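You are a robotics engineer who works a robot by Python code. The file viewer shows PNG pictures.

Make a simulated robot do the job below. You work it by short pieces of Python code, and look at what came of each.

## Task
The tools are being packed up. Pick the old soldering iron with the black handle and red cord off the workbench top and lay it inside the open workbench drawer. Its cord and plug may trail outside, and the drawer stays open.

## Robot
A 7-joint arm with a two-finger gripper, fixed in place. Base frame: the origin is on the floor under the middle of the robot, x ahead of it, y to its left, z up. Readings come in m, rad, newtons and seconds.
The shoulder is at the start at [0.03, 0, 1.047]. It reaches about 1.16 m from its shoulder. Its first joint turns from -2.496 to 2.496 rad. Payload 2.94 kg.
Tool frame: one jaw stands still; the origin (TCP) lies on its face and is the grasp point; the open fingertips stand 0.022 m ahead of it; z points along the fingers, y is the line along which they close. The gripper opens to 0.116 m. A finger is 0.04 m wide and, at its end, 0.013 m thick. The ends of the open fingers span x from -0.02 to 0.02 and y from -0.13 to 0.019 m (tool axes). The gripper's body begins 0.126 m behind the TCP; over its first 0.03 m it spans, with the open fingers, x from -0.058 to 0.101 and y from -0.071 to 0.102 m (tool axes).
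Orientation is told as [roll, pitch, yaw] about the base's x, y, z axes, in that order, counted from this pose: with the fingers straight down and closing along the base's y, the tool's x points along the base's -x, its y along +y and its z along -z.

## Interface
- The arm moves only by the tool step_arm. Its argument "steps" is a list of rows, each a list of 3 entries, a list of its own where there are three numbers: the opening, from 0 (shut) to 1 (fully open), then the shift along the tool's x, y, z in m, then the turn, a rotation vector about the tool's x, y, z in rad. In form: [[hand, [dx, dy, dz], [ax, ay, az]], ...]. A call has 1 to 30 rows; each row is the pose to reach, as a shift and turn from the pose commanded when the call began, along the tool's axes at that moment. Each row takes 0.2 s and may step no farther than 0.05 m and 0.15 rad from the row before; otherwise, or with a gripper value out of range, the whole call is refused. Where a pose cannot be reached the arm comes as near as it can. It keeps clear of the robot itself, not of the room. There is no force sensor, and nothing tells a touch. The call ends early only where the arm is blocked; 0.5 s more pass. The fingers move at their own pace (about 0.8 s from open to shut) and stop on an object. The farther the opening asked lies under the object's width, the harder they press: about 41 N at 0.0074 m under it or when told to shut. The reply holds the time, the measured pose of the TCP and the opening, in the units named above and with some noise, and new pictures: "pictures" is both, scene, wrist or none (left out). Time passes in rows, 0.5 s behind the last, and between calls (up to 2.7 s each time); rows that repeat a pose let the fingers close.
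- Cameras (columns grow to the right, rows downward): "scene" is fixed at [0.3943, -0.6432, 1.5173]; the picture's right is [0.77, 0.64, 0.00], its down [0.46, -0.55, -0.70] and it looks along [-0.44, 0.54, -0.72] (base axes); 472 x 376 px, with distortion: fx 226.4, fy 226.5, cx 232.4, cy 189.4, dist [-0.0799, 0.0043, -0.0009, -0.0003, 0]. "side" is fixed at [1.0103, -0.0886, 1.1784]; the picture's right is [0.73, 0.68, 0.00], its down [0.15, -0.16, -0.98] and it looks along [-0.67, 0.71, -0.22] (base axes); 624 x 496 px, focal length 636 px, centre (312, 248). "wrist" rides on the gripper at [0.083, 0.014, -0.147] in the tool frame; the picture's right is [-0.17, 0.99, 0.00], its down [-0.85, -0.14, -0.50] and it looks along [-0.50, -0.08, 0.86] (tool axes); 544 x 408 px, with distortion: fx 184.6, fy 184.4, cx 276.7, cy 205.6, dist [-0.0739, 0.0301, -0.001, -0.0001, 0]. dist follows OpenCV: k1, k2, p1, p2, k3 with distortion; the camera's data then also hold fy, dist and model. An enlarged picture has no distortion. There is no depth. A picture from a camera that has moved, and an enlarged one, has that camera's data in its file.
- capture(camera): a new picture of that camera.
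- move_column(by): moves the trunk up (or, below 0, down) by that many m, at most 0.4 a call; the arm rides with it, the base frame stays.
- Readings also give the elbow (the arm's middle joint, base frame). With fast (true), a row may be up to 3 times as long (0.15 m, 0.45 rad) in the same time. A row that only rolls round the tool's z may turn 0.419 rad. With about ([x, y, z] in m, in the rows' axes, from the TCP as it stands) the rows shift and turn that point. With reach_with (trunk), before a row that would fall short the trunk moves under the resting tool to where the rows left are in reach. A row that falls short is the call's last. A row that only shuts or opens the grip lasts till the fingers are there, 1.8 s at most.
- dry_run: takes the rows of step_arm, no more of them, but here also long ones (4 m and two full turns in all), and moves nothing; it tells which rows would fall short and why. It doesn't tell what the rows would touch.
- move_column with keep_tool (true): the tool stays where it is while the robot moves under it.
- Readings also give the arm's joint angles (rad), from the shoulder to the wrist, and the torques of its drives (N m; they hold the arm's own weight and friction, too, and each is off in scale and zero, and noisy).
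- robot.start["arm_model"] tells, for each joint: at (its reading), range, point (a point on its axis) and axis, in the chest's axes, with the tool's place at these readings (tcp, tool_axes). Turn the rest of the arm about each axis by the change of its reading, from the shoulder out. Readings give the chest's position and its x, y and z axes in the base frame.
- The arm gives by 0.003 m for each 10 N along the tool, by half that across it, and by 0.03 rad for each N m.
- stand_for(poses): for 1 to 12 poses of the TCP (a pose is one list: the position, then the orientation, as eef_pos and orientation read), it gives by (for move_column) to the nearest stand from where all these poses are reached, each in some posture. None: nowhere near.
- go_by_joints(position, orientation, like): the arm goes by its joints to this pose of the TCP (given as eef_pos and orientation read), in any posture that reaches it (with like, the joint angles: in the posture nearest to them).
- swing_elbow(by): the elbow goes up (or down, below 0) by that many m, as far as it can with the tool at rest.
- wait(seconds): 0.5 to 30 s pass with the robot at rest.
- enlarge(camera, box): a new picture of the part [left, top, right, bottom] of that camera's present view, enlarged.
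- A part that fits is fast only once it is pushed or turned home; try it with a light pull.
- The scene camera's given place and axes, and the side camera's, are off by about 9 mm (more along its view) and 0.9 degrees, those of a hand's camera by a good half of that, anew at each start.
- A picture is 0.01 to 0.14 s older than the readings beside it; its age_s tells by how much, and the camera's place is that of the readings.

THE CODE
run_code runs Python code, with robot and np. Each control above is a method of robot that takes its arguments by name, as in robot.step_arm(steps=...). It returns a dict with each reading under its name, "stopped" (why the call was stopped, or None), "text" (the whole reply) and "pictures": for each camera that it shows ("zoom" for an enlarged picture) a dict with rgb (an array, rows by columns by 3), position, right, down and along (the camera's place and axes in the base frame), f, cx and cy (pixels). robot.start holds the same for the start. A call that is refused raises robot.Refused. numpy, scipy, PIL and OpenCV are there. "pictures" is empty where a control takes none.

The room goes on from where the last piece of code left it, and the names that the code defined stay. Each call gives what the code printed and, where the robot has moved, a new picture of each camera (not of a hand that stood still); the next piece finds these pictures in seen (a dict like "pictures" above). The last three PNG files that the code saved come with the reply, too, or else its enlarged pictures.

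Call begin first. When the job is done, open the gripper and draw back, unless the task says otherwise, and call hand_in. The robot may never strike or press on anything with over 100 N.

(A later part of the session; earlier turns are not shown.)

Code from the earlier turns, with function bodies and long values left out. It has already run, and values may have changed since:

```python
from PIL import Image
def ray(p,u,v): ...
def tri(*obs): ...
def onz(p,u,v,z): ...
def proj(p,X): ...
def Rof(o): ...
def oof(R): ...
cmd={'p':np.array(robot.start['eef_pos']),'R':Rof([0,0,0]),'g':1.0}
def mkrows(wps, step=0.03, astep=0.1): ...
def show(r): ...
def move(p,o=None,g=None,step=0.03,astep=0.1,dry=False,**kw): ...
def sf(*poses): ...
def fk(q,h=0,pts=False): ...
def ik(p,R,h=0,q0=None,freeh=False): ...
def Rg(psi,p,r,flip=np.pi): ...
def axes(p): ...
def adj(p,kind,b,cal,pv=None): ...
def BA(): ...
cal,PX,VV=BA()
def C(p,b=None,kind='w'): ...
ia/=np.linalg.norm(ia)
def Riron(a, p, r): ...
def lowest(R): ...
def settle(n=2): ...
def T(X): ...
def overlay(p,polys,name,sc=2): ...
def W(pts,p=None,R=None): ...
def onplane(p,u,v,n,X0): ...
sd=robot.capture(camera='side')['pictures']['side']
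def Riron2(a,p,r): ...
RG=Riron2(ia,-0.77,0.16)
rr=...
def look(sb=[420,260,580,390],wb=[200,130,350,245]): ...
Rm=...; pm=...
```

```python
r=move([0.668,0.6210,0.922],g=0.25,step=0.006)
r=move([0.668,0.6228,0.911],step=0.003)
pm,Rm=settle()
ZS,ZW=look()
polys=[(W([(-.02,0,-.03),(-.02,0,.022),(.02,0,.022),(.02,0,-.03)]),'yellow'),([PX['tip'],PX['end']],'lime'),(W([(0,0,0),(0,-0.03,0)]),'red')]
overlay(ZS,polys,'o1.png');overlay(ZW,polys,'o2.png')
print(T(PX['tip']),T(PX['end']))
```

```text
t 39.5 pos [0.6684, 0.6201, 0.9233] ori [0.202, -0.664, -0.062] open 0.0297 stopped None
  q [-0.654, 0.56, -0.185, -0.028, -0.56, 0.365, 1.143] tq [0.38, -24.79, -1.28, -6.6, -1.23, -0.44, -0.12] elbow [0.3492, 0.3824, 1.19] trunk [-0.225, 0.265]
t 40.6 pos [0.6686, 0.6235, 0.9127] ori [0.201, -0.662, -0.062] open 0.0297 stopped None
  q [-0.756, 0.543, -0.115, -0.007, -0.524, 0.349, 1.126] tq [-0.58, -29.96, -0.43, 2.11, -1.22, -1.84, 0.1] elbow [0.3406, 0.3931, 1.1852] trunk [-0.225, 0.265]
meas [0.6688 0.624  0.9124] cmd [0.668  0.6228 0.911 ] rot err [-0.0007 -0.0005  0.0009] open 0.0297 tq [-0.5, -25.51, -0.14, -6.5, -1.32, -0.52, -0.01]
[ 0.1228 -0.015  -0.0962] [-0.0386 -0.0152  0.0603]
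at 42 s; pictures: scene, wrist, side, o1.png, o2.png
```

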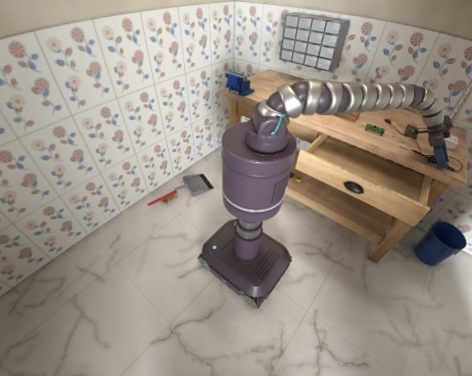

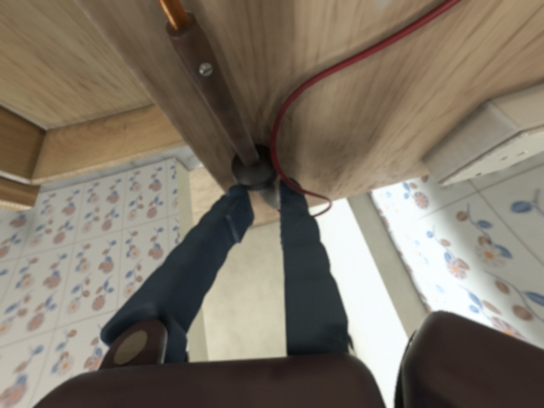

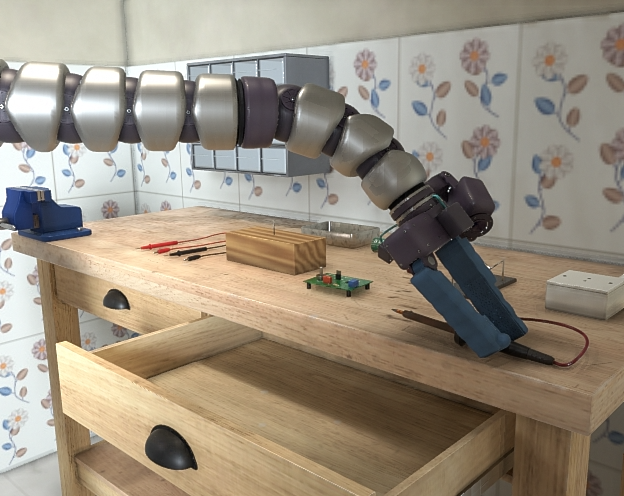

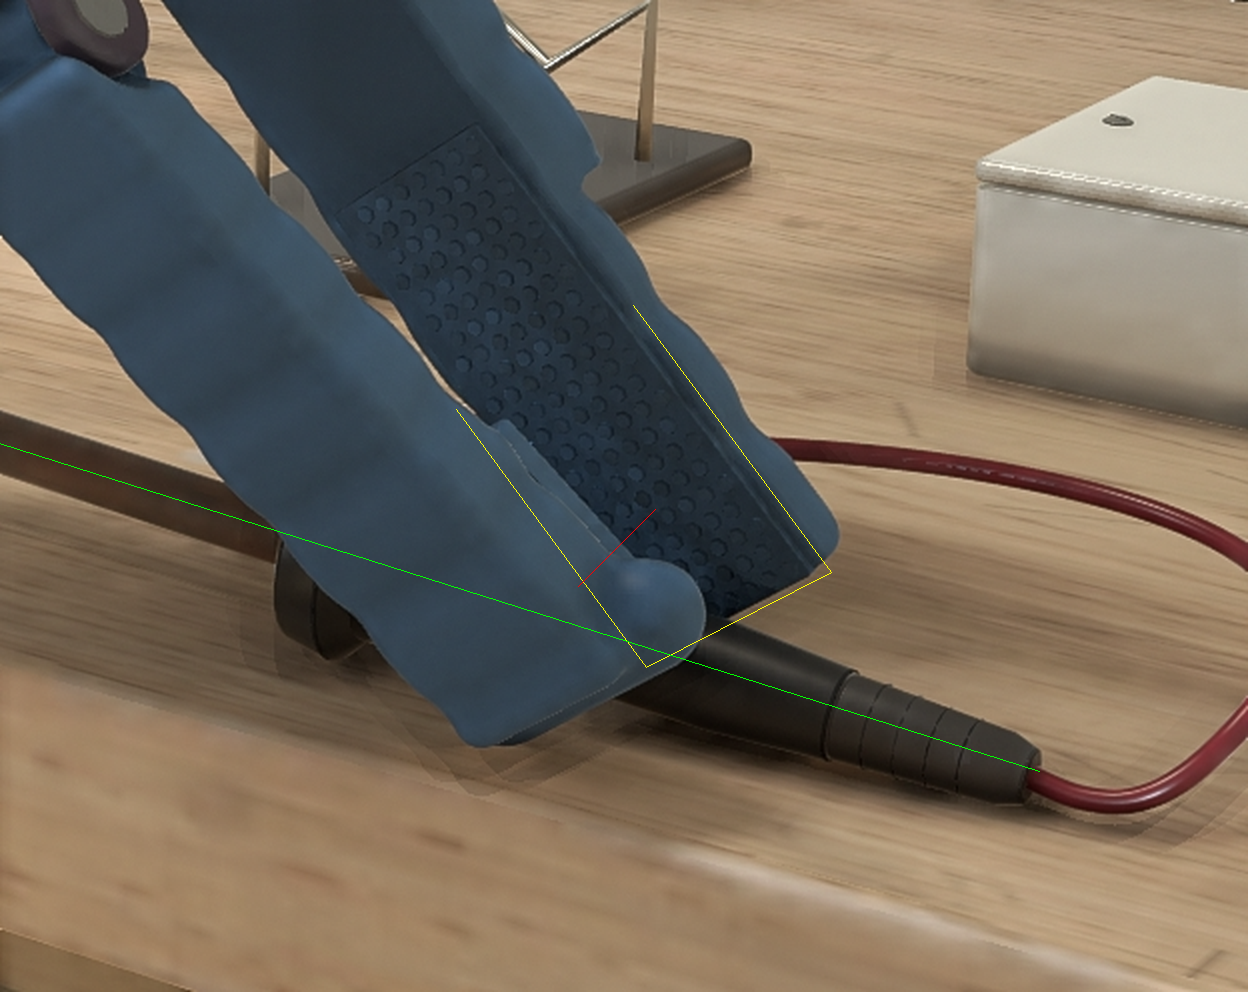

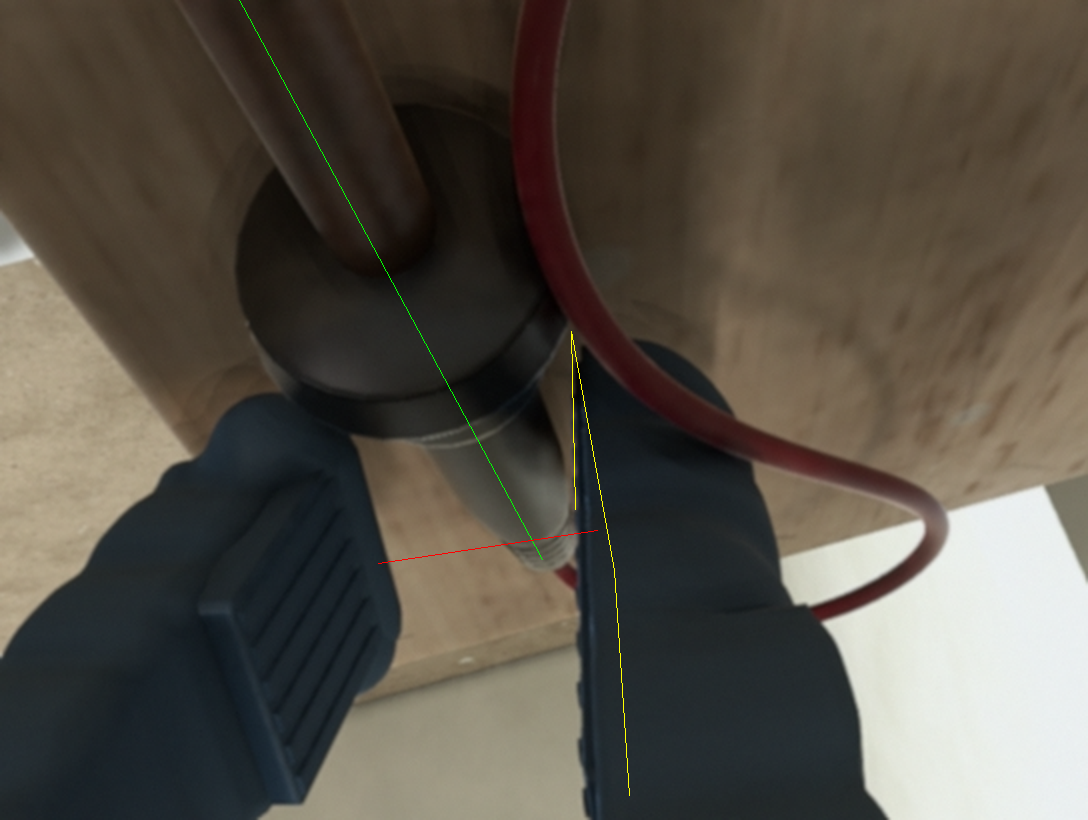

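```python
r=move([0.668,0.6200,0.908],step=0.002)
pm,Rm=settle(1)
def grip(g,n=4,hold=3):
    g0=cmd['g'];rows=[[float(g0+(g-g0)*(i+1)/n),[0,0,0],[0,0,0]] for i in range(n)]+[[float(g),[0,0,0],[0,0,0]]]*hold
    r=robot.step_arm(steps=rows);cmd['g']=g;show(r);return r
r=grip(0.0,n=6)
pm,Rm=settle(1)
ZS,ZW=look()
polys=[(W([(-.02,0,-.03),(-.02,0,.022),(.02,0,.022),(.02,0,-.03)]),'yellow'),([PX['tip'],PX['end']],'lime'),(W([(0,0,0),(0,-0.03,0)]),'red')]
overlay(ZS,polys,'o1.png');overlay(ZW,polys,'o2.png')
print(T(PX['tip']),T(PX['end']))
```

```text
t 43.2 pos [0.6676, 0.6198, 0.9092] ori [0.202, -0.665, -0.062] open 0.0297 stopped None
  q [-0.749, 0.532, -0.119, 0.014, -0.532, 0.333, 1.157] tq [-0.18, -25.15, -0.12, -4.98, -1.18, -0.49, -0.02] elbow [0.3424, 0.3926, 1.192] trunk [-0.209, 0.281]
meas [0.6675 0.6199 0.9092] cmd [0.668 0.62  0.908] rot err [-0.0007 -0.0005  0.0009] open 0.0297 tq [0.16, -26.35, -0.74, -6.41, -1.3, -0.5, 0.01]
t 46.9 pos [0.6685, 0.6199, 0.9096] ori [0.199, -0.662, -0.061] open 0.0165 stopped None
  q [-0.749, 0.538, -0.119, 0.005, -0.525, 0.342, 1.14] tq [0.17, -27.71, -0.21, -8.34, -1.35, -0.91, -0.05] elbow [0.3458, 0.3924, 1.1879] trunk [-0.209, 0.281]
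meas [0.6685 0.6199 0.9096] cmd [0.668 0.62  0.908] rot err [-0.0029  0.0026  0.0001] open 0.0165 tq [0.13, -27.1, -0.55, -8.4, -1.35, -0.95, -0.11]
[ 0.1213 -0.0108 -0.0971] [-0.0405 -0.0106  0.0589]
at 48 s; pictures: scene, wrist, side, o1.png, o2.png
```

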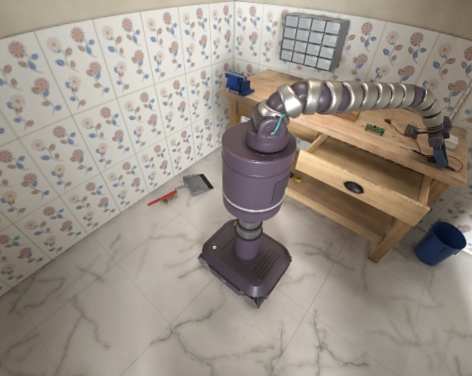

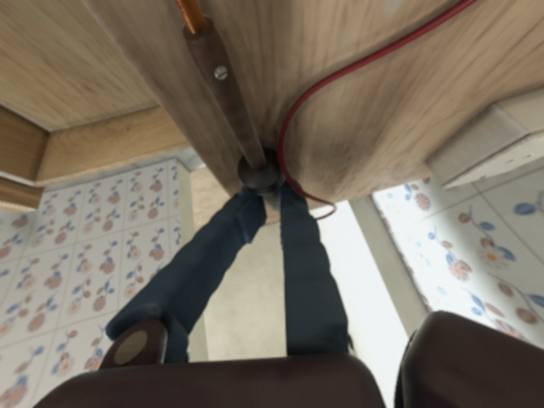

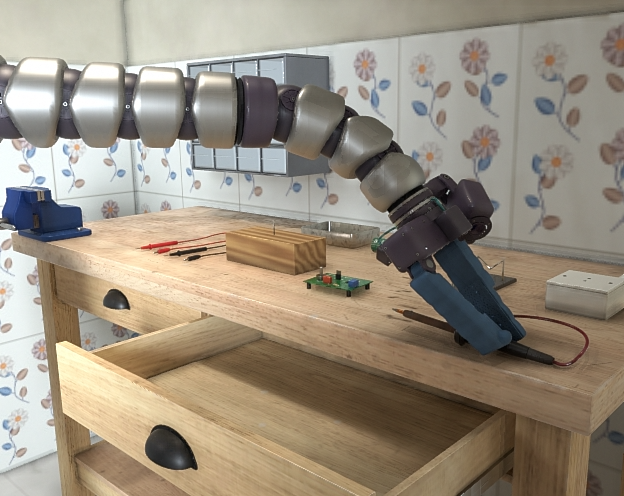

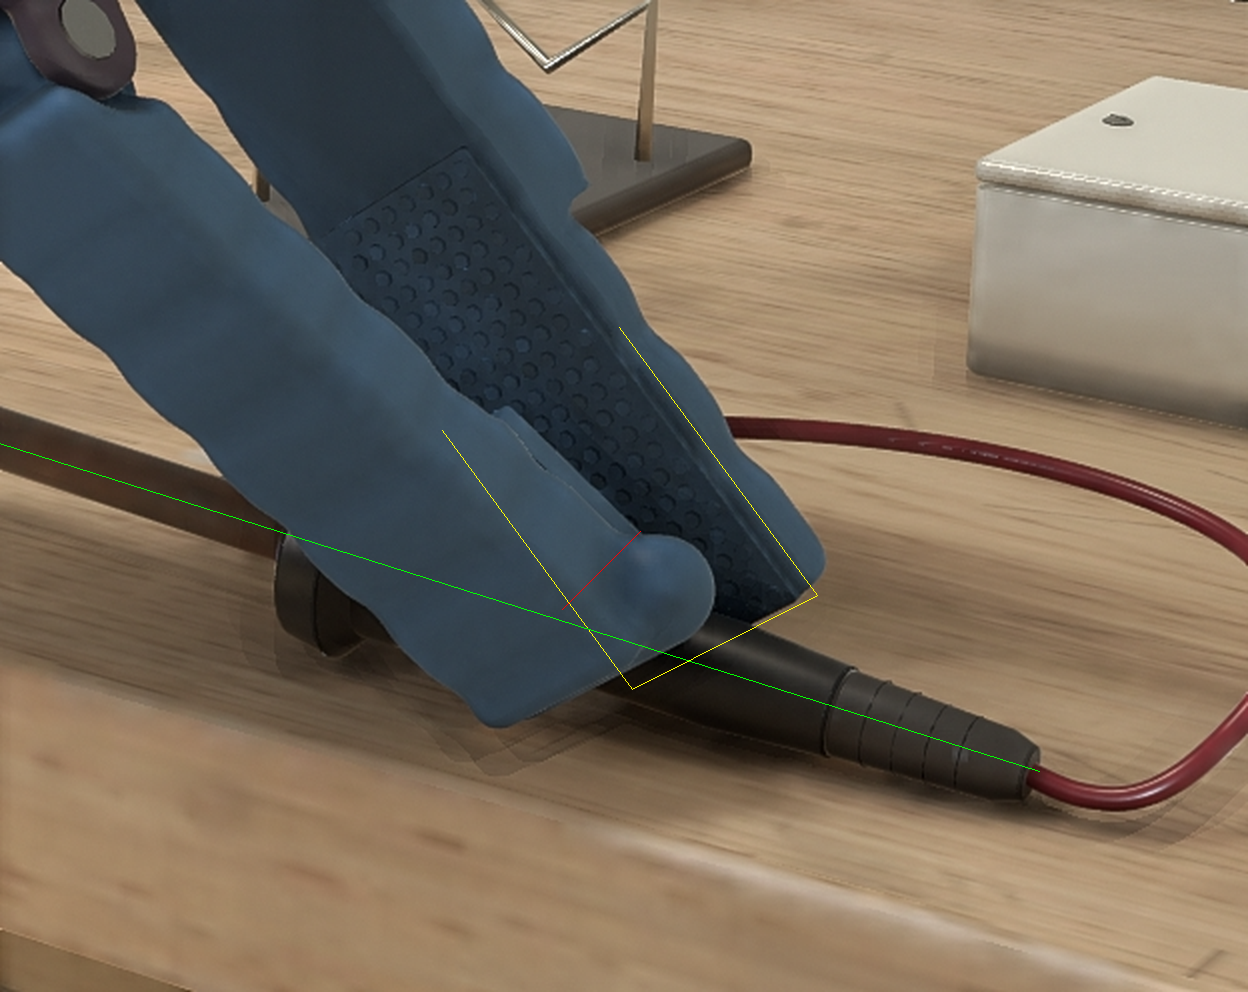

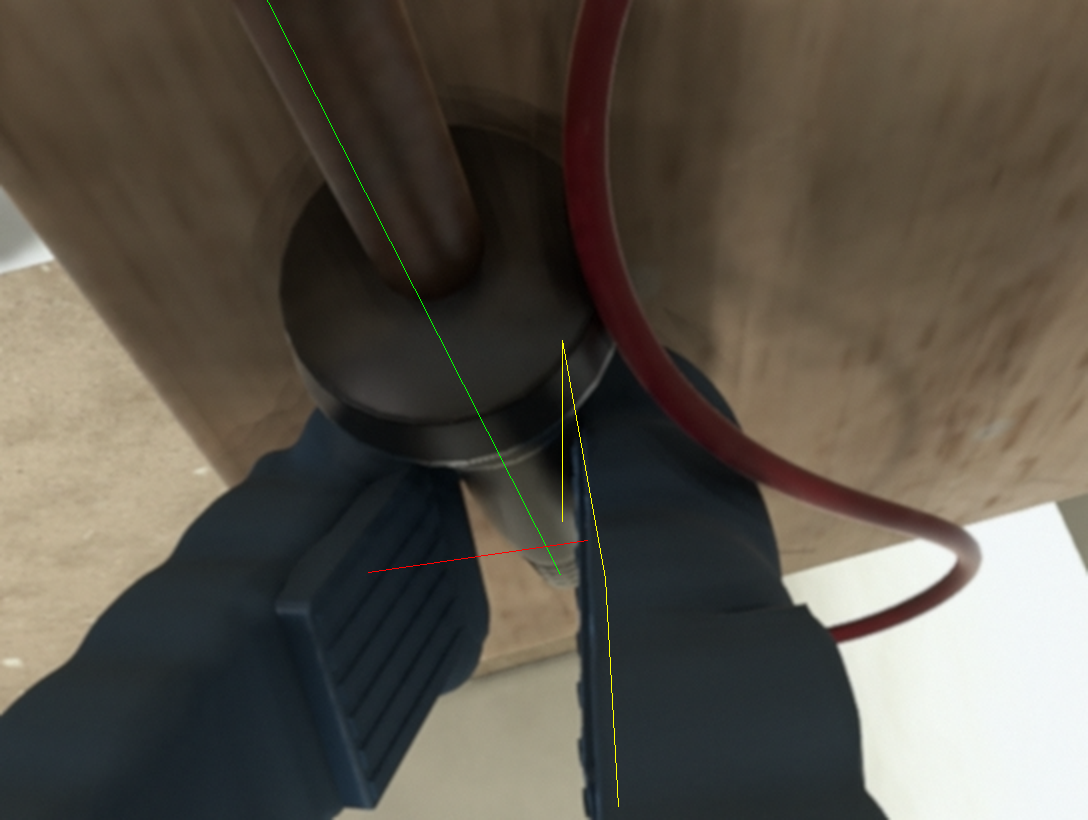

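```python
tipT,endT=T(PX['tip']),T(PX['end']);pg,Rg_=pm.copy(),Rm.copy()
r=move([0.663,0.614,0.94],step=0.006)
pm,Rm=settle(1)
ZS,ZW=look(sb=[370,220,610,400])
polys=[(W([tipT,endT]),'lime')]
overlay(ZS,polys,'o1.png',1);overlay(ZW,polys,'o2.png',1)
```

```text
t 49.6 pos [0.6642, 0.6139, 0.9426] ori [0.199, -0.662, -0.061] open 0.0165 stopped None
  q [-0.737, 0.497, -0.127, 0.042, -0.508, 0.332, 1.161] tq [-0.44, -27.36, -0.56, -8.93, -1.47, -0.52, -0.01] elbow [0.3387, 0.3846, 1.2286] trunk [-0.209, 0.281]
meas [0.6638 0.6137 0.9428] cmd [0.663 0.614 0.94 ] rot err [-0.0045  0.0027  0.0019] open 0.0165 tq [0.1, -26.81, -0.49, -7.53, -1.42, -0.73, 0.0]
at 51 s; pictures: scene, wrist, side, o1.png, o2.png
```

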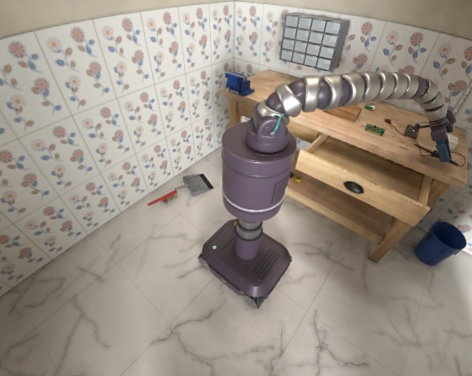

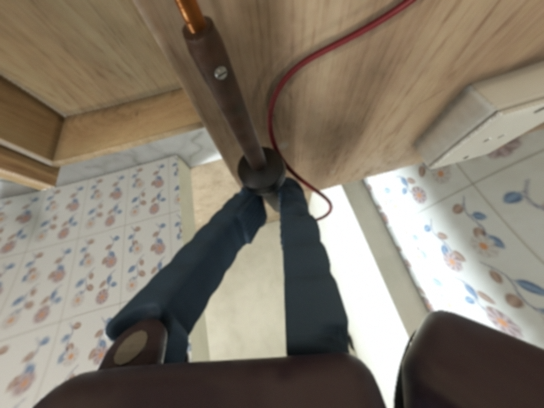

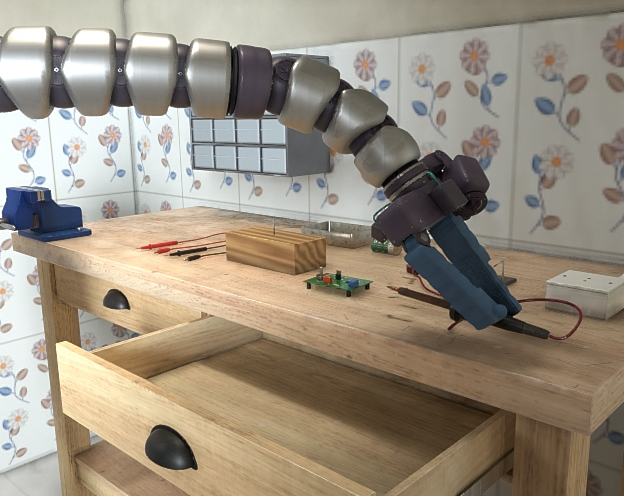

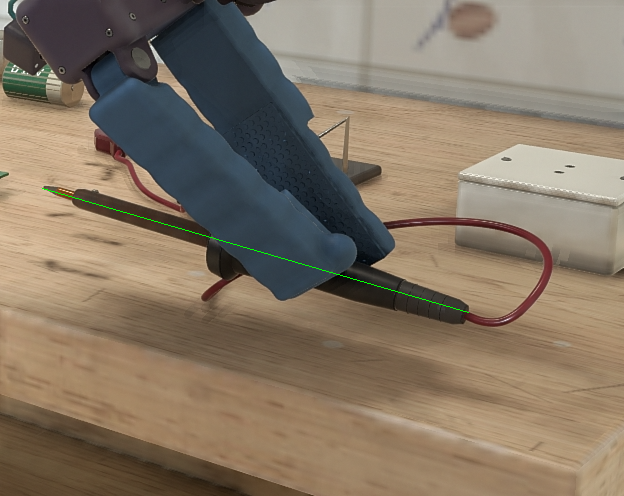

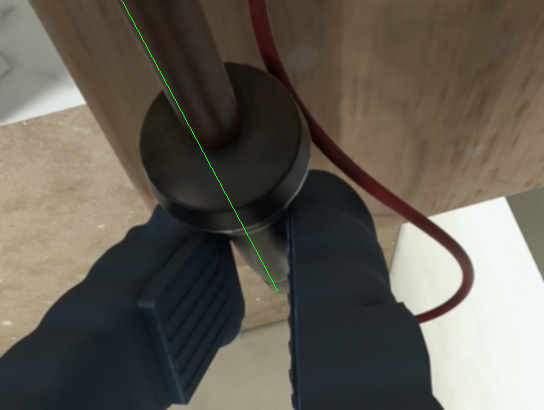

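```python
a2=np.array([np.cos(0.094),0,-np.sin(0.094)])
RP=Riron2(a2,-0.77,0.10)
r=move([0.63,0.55,0.96],step=0.012)
r=move([0.55,0.47,0.96],RP,step=0.012)
pm,Rm=settle(1)
Wg=robot.capture(camera='wrist')['pictures']['wrist']
def L(y,z,x0=0.06,x1=0.68): return [np.array([x,y,z]) for x in np.linspace(x0,x1,30)]
polys=[(L(0.558,0.8785,0,0.8),'lime'),(L(0.354,0.72),'cyan'),(L(0.354,0.80),'yellow'),(L(0.344,0.822),'red'),(L(0.325,0.822),'red')]
overlay(VV['Wb'],polys,'o1.png',3);overlay(VV['We'],polys,'o2.png',3);overlay(VV['side'],polys,'o3.png',2)
```

```text
t 52.4 pos [0.6313, 0.5502, 0.9623] ori [0.198, -0.66, -0.058] open 0.0165 stopped None
  q [-0.705, 0.37, -0.152, 0.229, -0.546, 0.215, 1.372] tq [-0.23, -26.74, 1.16, -5.86, -1.16, -0.9, 0.04] elbow [0.316, 0.3516, 1.3173] trunk [-0.209, 0.281]
t 54.9 pos [0.5509, 0.4695, 0.9616] ori [0.121, -0.673, -0.084] open 0.0165 stopped None
  q [-0.696, 0.276, -0.276, 0.367, -0.515, 0.157, 1.656] tq [0.18, -22.49, 2.13, -5.08, -0.96, -0.18, 0.04] elbow [0.2352, 0.3402, 1.3572] trunk [-0.209, 0.281]
meas [0.5512 0.4694 0.962 ] cmd [0.55 0.47 0.96] rot err [-0.0018 -0.0003  0.0015] open 0.0165 tq [0.19, -21.58, 2.8, -4.64, -0.91, -0.04, -0.09]
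at 56 s; pictures: scene, wrist, side, o1.png, o2.png, o3.png
```

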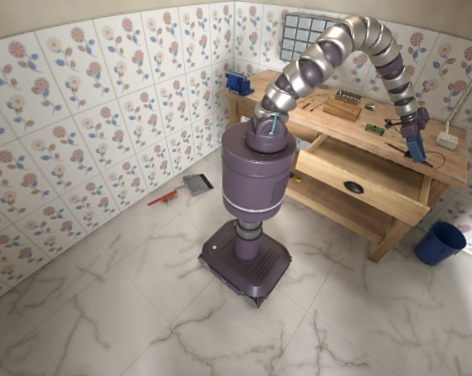

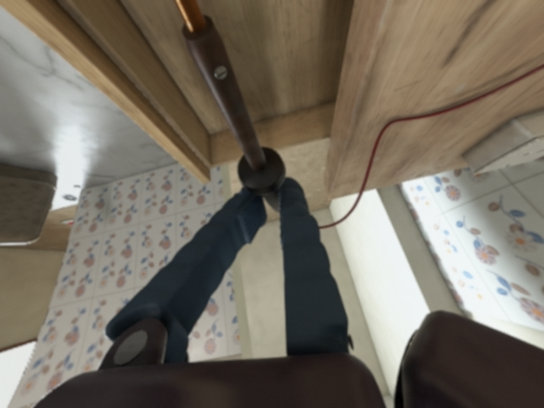

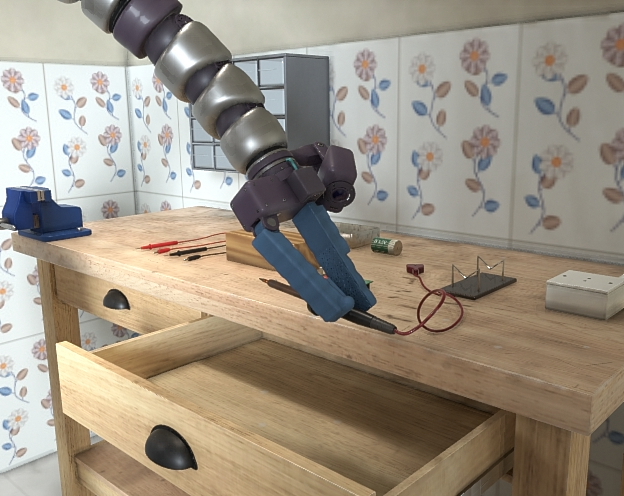

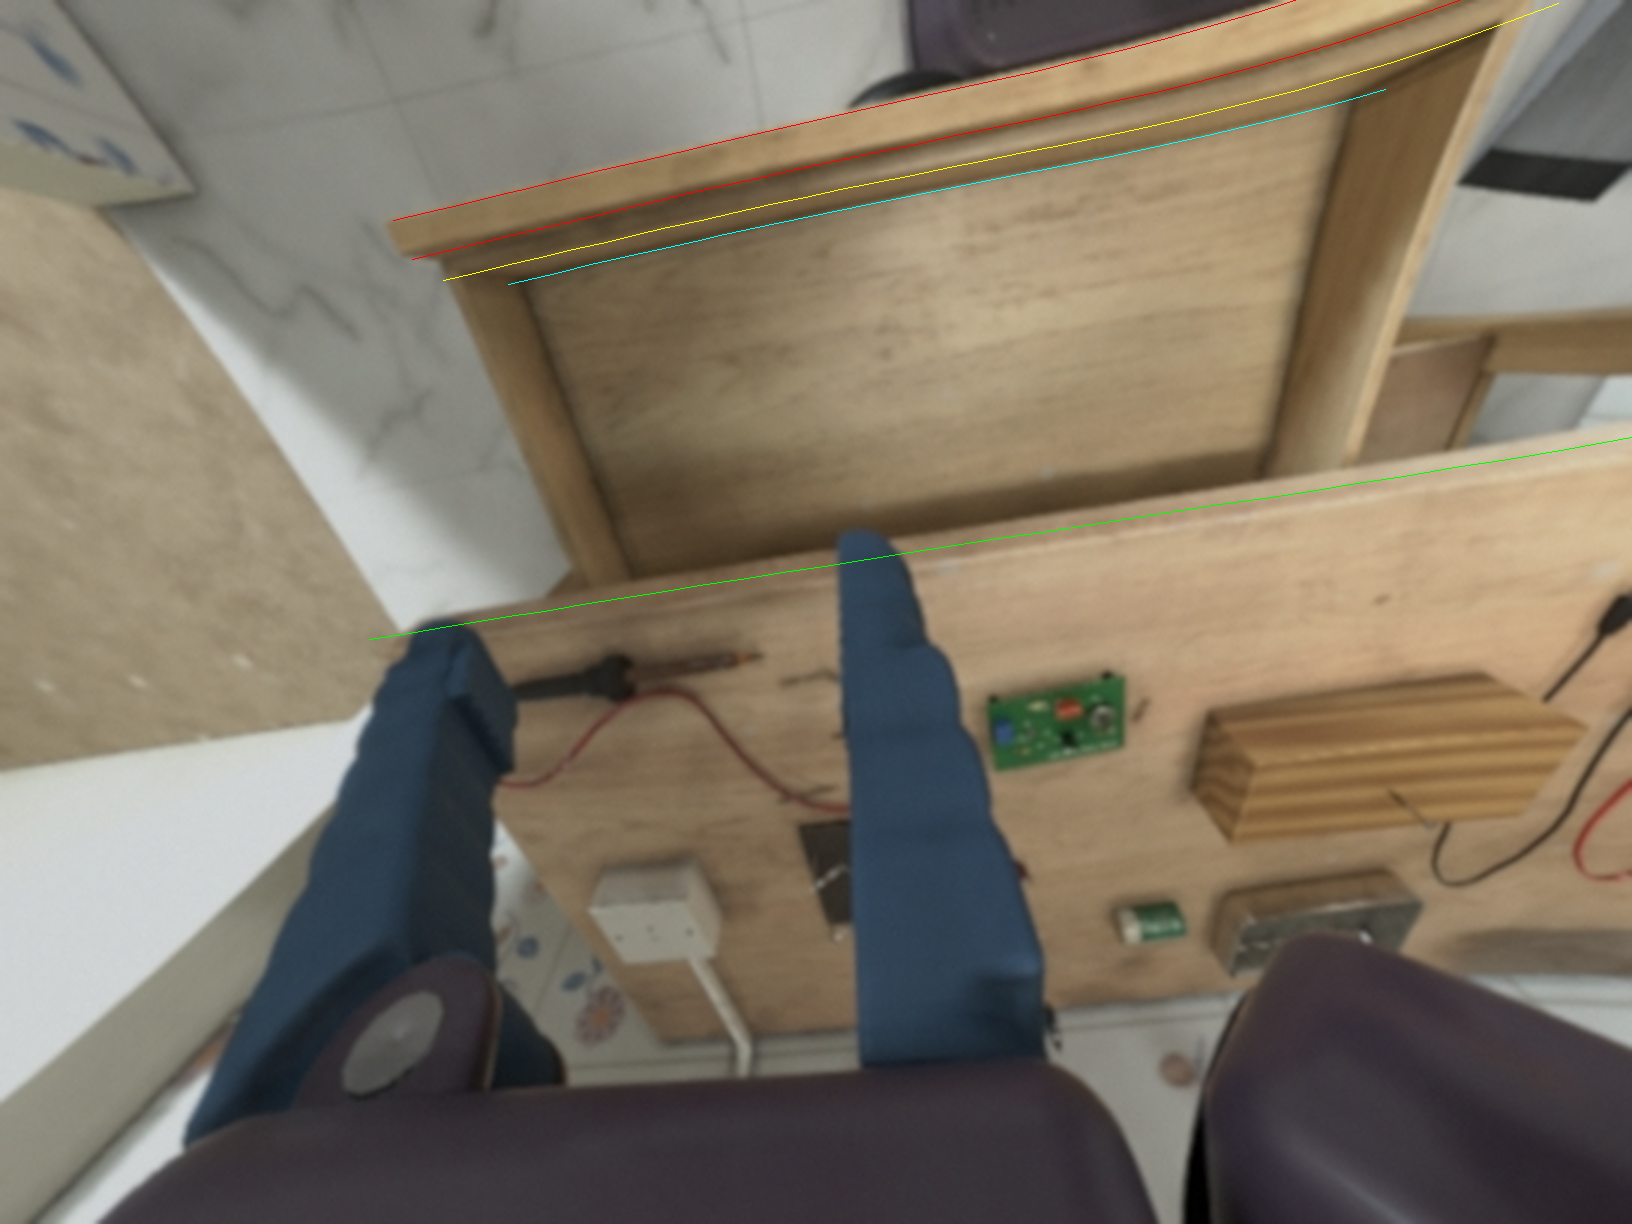

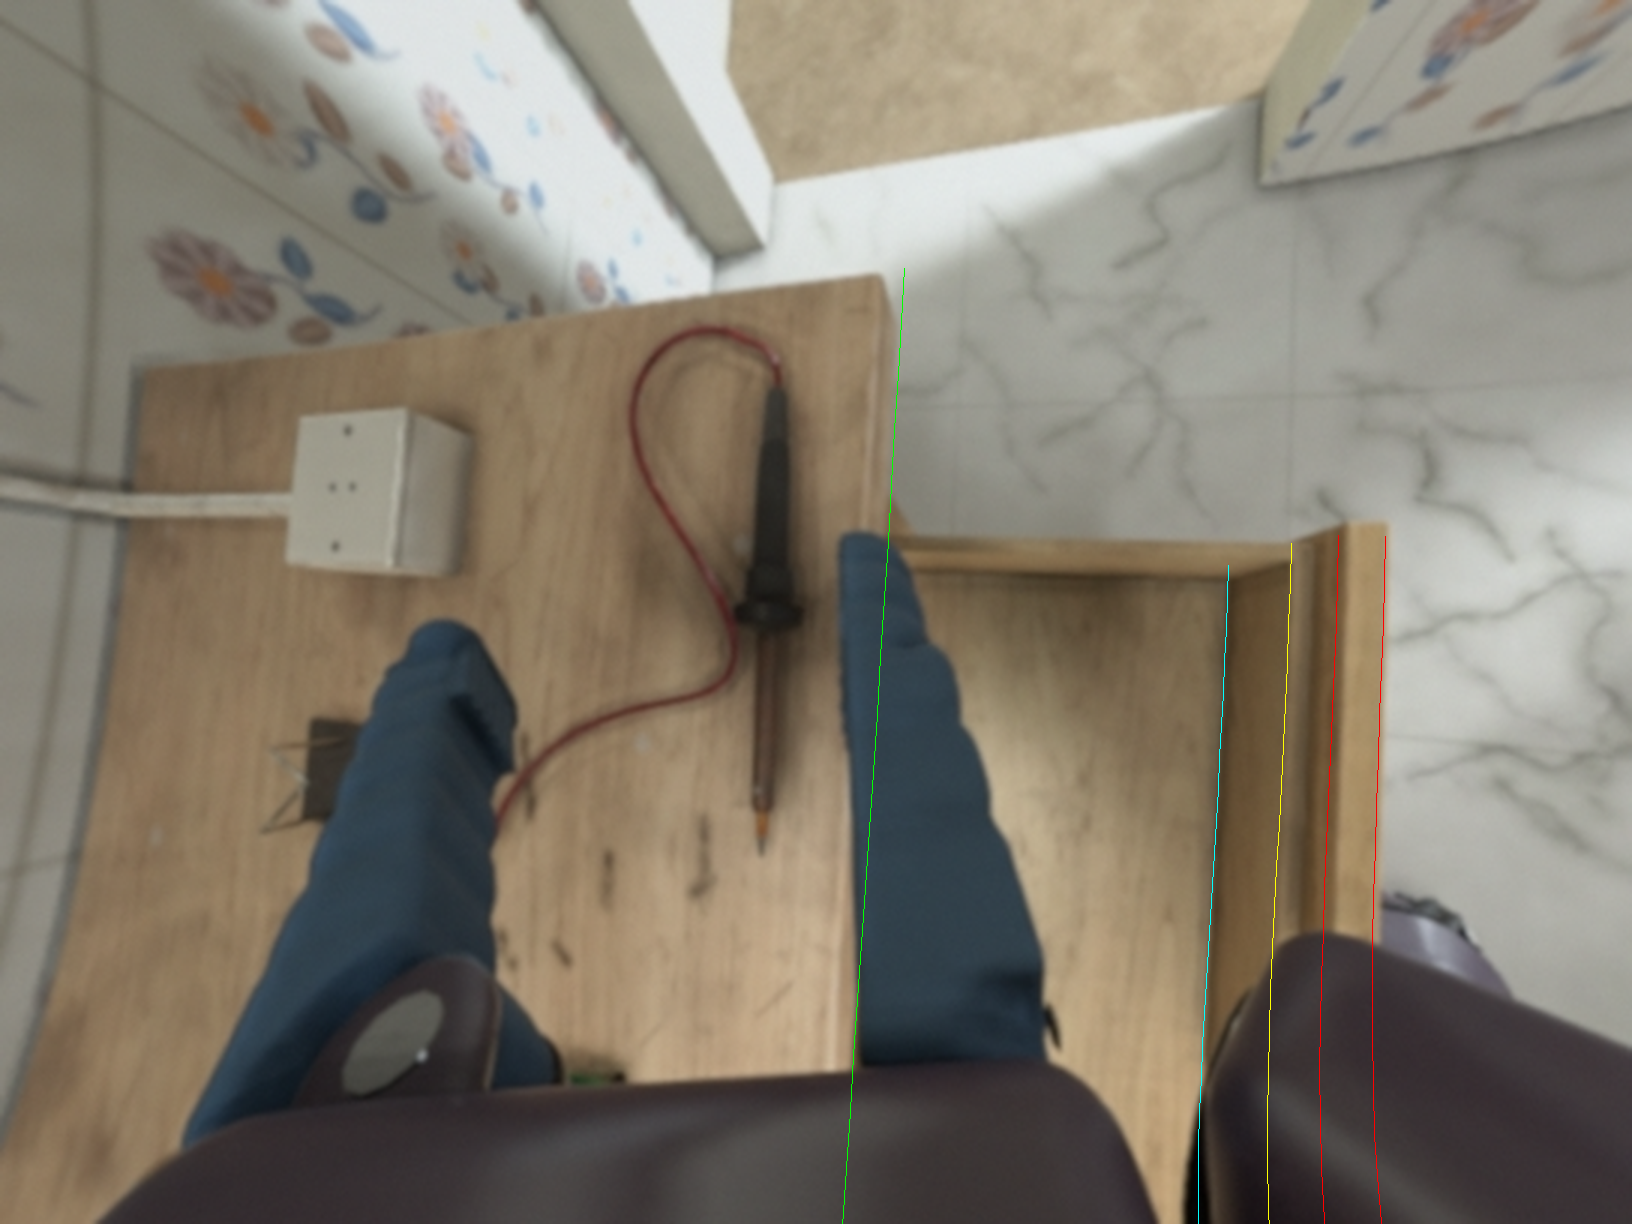

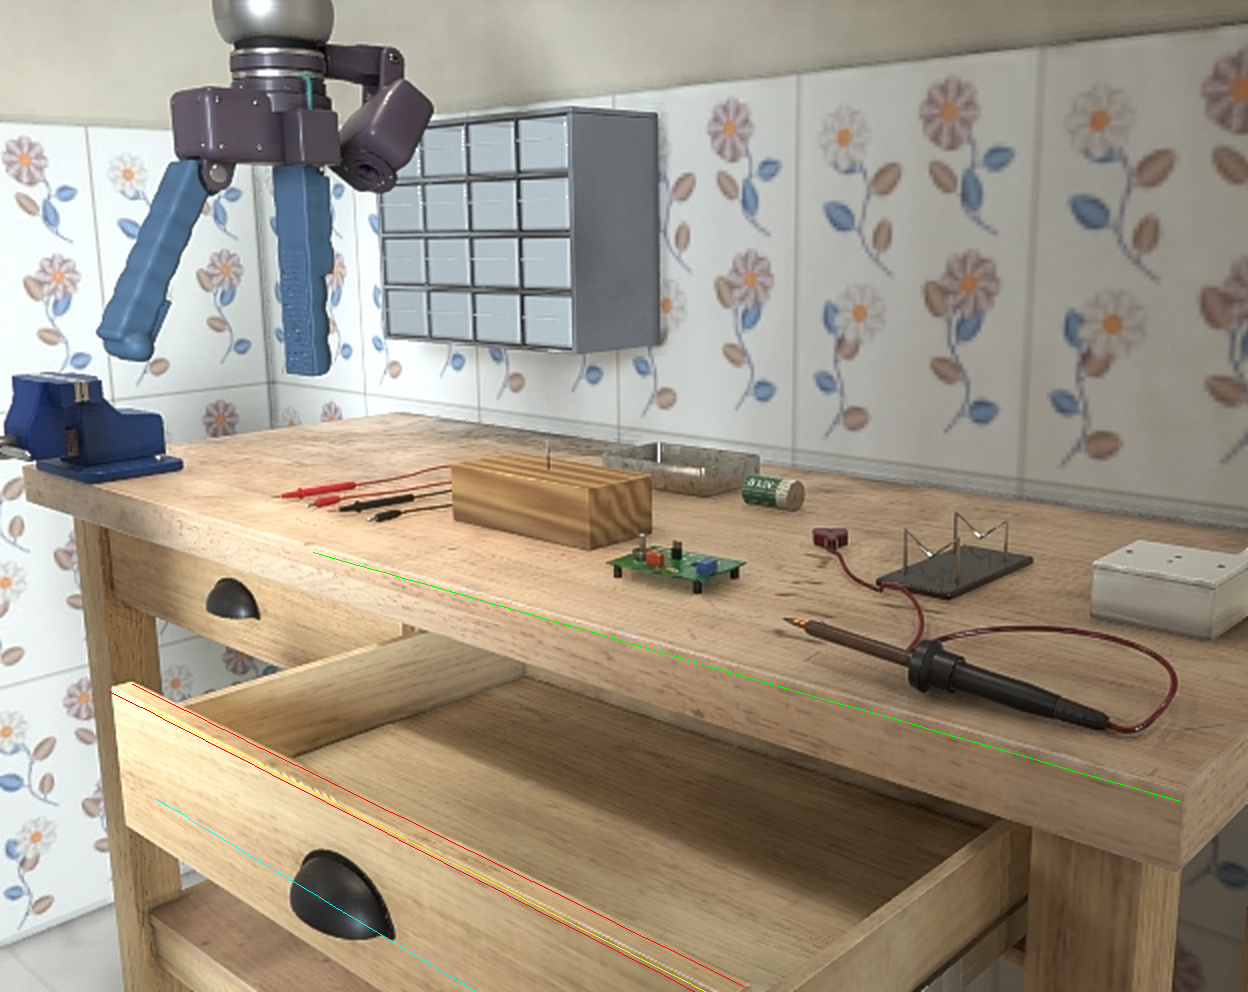

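```python
rr=robot.dry_run(steps=mkrows([([0.51,0.452,0.93],RP,0),([0.51,0.452,0.745],RP,0)],0.02));print(rr['text'][:250])
if 'every row' in rr['text']:
    r=move([0.51,0.452,0.93],step=0.012)
    r=move([0.51,0.452,0.85],step=0.012)
    pm,Rm=settle(1)
    ZS,ZW=look(sb=[220,200,520,440],wb=[100,0,500,300])
```

```text
every row is in reach
t 57.3 pos [0.5098, 0.4517, 0.9321] ori [0.125, -0.672, -0.086] open 0.0165 stopped None
  q [-0.71, 0.262, -0.361, 0.41, -0.454, 0.113, 1.789] tq [-0.19, -20.3, 2.21, -3.83, -0.75, 0.24, -0.01] elbow [0.1933, 0.3467, 1.3395] trunk [-0.209, 0.281]
t 59.2 pos [0.5091, 0.4505, 0.8504] ori [0.12, -0.672, -0.083] open 0.0002 stopped None
  q [-0.536, 0.312, -0.524, 0.374, -0.426, 0.11, 1.958] tq [0.06, -17.41, 4.07, -3.95, -0.63, 0.4, 0.01] elbow [0.202, 0.3579, 1.2691] trunk [-0.209, 0.281]
meas [0.5092 0.4508 0.8509] cmd [0.51  0.452 0.85 ] rot err [-0.0049  0.001  -0.    ] open 0.0002 tq [-0.33, -17.19, 4.25, -2.63, -0.63, 0.19, -0.1]
at 60 s; pictures: scene, wrist, side, 189_zoom.png, 191_zoom.png
```

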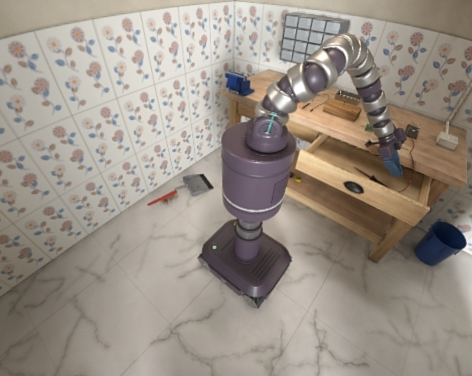

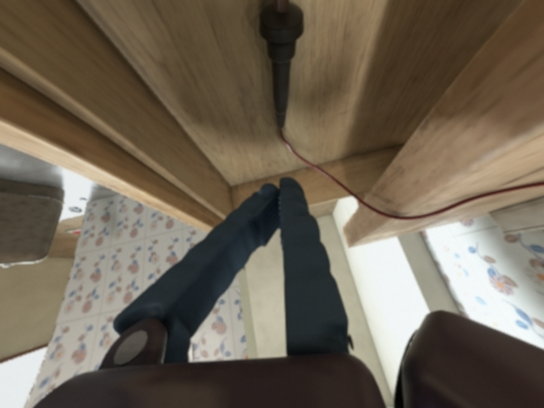

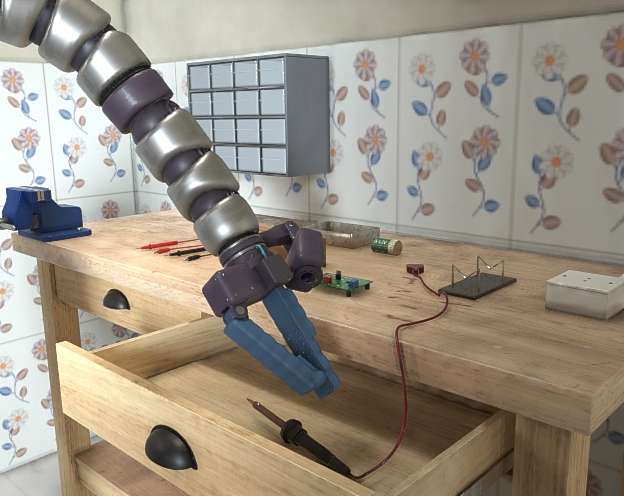

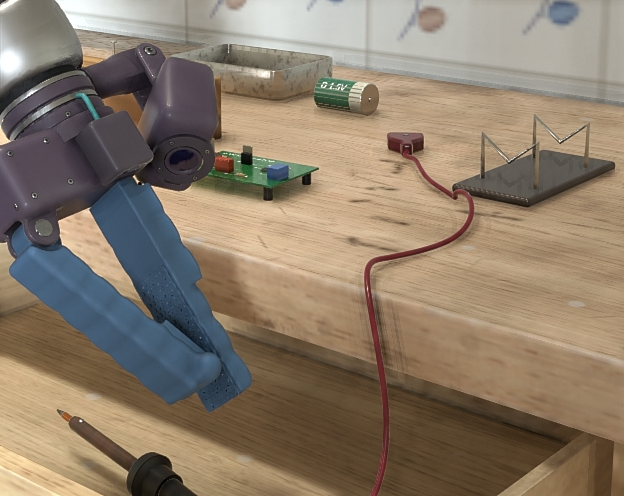

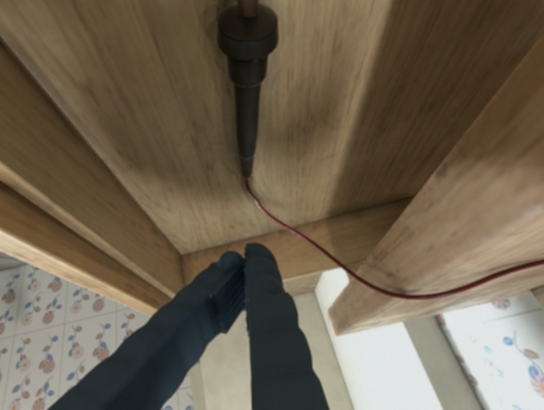

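```python
r=move([0.51,0.452,0.94],step=0.02)
r=move([0.46,0.44,0.95],[0,0,0],g=0.45,step=0.02,astep=0.08)
pm,Rm=settle(1)
Wh=robot.capture(camera='wrist')['pictures']['wrist']
ZS,ZW=look(sb=[230,370,390,496],wb=[180,40,380,260])
```

```text
t 61.6 pos [0.5091, 0.4521, 0.9441] ori [0.122, -0.67, -0.083] open 0.0002 stopped None
  q [-0.723, 0.255, -0.346, 0.412, -0.436, 0.119, 1.745] tq [0.32, -18.99, 3.04, -2.58, -0.54, -0.12, 0.07] elbow [0.1987, 0.3453, 1.3466] trunk [-0.209, 0.281]
t 63.8 pos [0.4593, 0.4401, 0.953] ori [-0.002, 0.002, 0.0] open 0.0524 stopped None
  q [-1.098, 0.305, 0.237, 0.248, -0.304, 0.4, 0.822] tq [0.07, -20.54, -4.24, -5.24, -0.22, 0.0, 0.08] elbow [0.3277, 0.2958, 1.3734] trunk [-0.209, 0.281]
meas [0.4594 0.44   0.9532] cmd [0.46 0.44 0.95] rot err [-0.002 -0.     0.002] open 0.0527 tq [0.29, -19.71, -3.76, -4.63, -0.14, 0.09, -0.04]
at 65 s; pictures: scene, wrist, side, 198_zoom.png, 200_zoom.png
```

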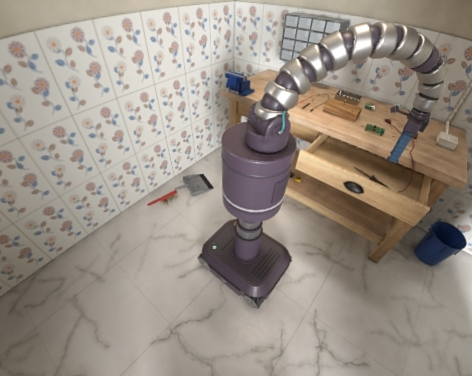

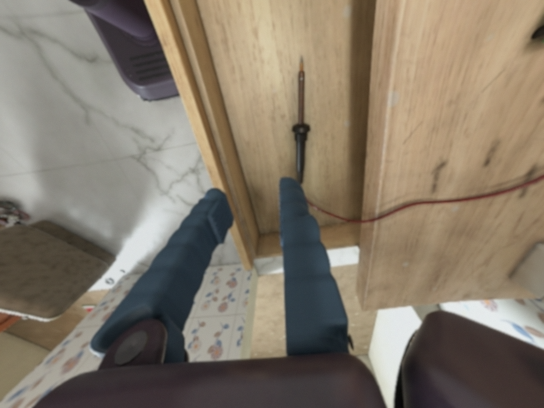

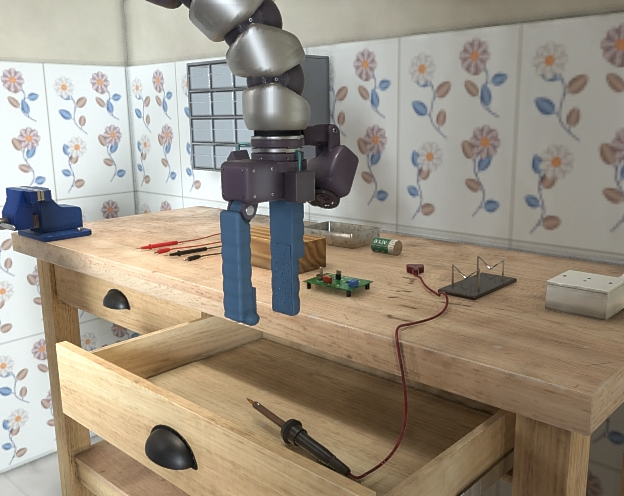

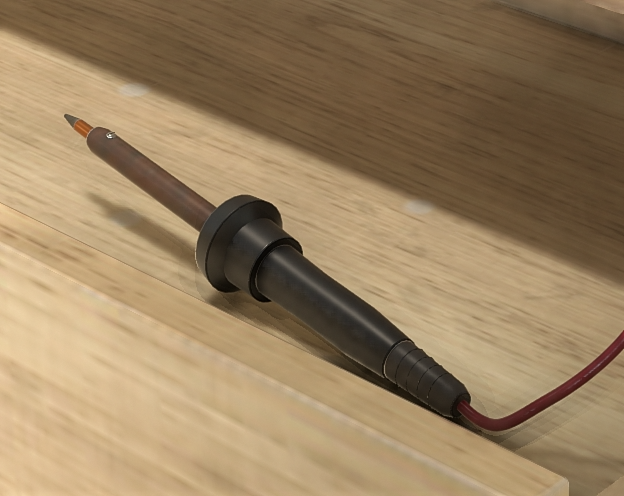

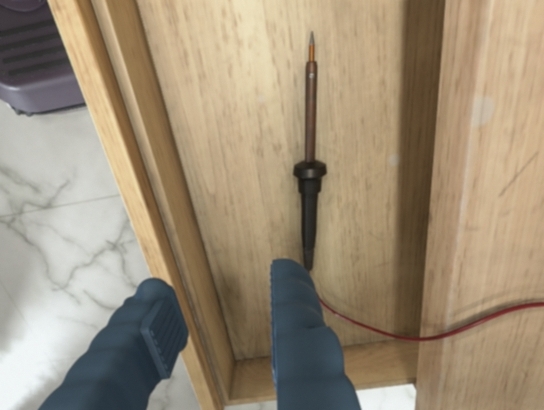

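```python
P2={}
for n,a,b in [('tip',(65,115),(312,32)),('screw',(111,135),(312,76)),('collar',(238,243),(310,172)),('end',(463,404),(308,268)),('spot',(418,207),(394,160))]:
    X,e=tri((ZS,*a),(ZW,*b));print(n,X,e);P2[n]=X
ib=P2['end']-P2['tip'];print(np.linalg.norm(ib));ib/=np.linalg.norm(ib);print(ib)
# handle centre 0.16 m from the tip
hc=P2['tip']+ib*0.156;print(hc)
```

```text
tip [0.3206 0.4964 0.7519] [0.0002 0.0002]
screw [0.3505 0.4933 0.7541] [0.0004 0.0004]
collar [0.4285 0.4845 0.7406] [0.0005 0.0005]
end [0.5403 0.4737 0.7267] [0.0013 0.0013]
spot [0.4347 0.575  0.7214] [0.0002 0.0002]
0.22226661011207022
[ 0.9883 -0.1019 -0.1135]
[0.4748 0.4805 0.7342]
at 65 s; pictures: none, as the robot has not moved
```

```python
psi=np.arctan2(ib[1],ib[0]);print(psi)
RV=Rof([0,0,np.pi+psi])
r=move([0.44,0.44,1.03],step=0.025)
r=move([0.44,0.44,1.03],[0,0,1.5],astep=0.12)
r=move([0.44,0.44,1.03],RV,astep=0.12)
cc=P2['tip']+ib*0.113
pt=cc+RV[:,1]*0.0225;pt[2]=0.7445;print(pt)
rr=robot.dry_run(steps=mkrows([([pt[0],pt[1],0.95],RV,0.42),(pt,RV,0.42)],0.02));print(rr['text'][:250])
if 'every row' in rr['text']:
    r=move([pt[0],pt[1],0.95],g=0.42,step=0.02)
    r=move([pt[0],pt[1],0.80],step=0.02)
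    pm,Rm=settle(1)
    ZS,ZW=look(sb=[200,230,460,490],wb=[150,80,380,300])
    print(T(P2['tip']),T(P2['collar']),T(P2['end']))
```

```text
-0.10269527932410019
t 66.0 pos [0.4385, 0.4374, 1.0319] ori [-0.001, -0.002, 0.001] open 0.0526 stopped None
  q [-1.087, 0.26, 0.204, 0.246, -0.297, 0.447, 0.86] tq [-0.36, -20.15, -3.82, -3.47, -0.04, -0.2, -0.06] elbow [0.3037, 0.2779, 1.4286] trunk [-0.209, 0.281]
t 69.0 pos [0.4393, 0.4385, 1.0329] ori [-0.005, -0.001, 1.503] open 0.0531 stopped None
  q [-1.087, 0.26, 0.202, 0.244, -0.295, 0.449, -0.641] tq [-0.02, -19.37, -3.04, -5.25, -0.15, -0.01, -0.05] elbow [0.3019, 0.2814, 1.4287] trunk [-0.209, 0.281]
t 71.9 pos [0.4397, 0.4411, 1.0314] ori [0.003, -0.001, 3.041] open 0.0531 stopped None
  q [-1.227, 0.264, 0.302, 0.225, -0.419, 0.457, -2.18] tq [0.67, -18.66, -5.83, -5.13, -0.23, 0.19, 0.08] elbow [0.3011, 0.2806, 1.427] trunk [-0.209, 0.281]
[0.43   0.4625 0.7445]
every row is in reach
t 73.6 pos [0.4301, 0.4618, 0.952] ori [-0.003, 0.001, 3.042] open 0.0483 stopped None
  q [-1.227, 0.304, 0.298, 0.248, -0.38, 0.391, -2.154] tq [0.03, -20.29, -4.82, -4.86, -0.05, 0.11, -0.06] elbow [0.3054, 0.3054, 1.3797] trunk [-0.219, 0.271]
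t 75.7 pos [0.4293, 0.4614, 0.8029] ori [-0.001, -0.001, 3.042] open 0.0483 stopped None
  q [-1.265, 0.394, 0.333, 0.25, -0.297, 0.3, -2.22] tq [0.61, -18.21, -2.97, -5.11, -0.2, 0.29, 0.07] elbow [0.3202, 0.3407, 1.269] trunk [-0.219, 0.271]
meas [0.4294 0.4612 0.8028] cmd [0.43   0.4625 0.8   ] rot err [ 0.0029 -0.0013  0.0031] open 0.0483 tq [0.15, -19.94, -3.04, -3.81, -0.1, 0.03, -0.01]
[-0.1118 -0.024   0.0509] [-0.0033 -0.0229  0.0623] [ 0.109  -0.0233  0.0763]
at 77 s; pictures: scene, wrist, side, 210_zoom.png, 212_zoom.png
```

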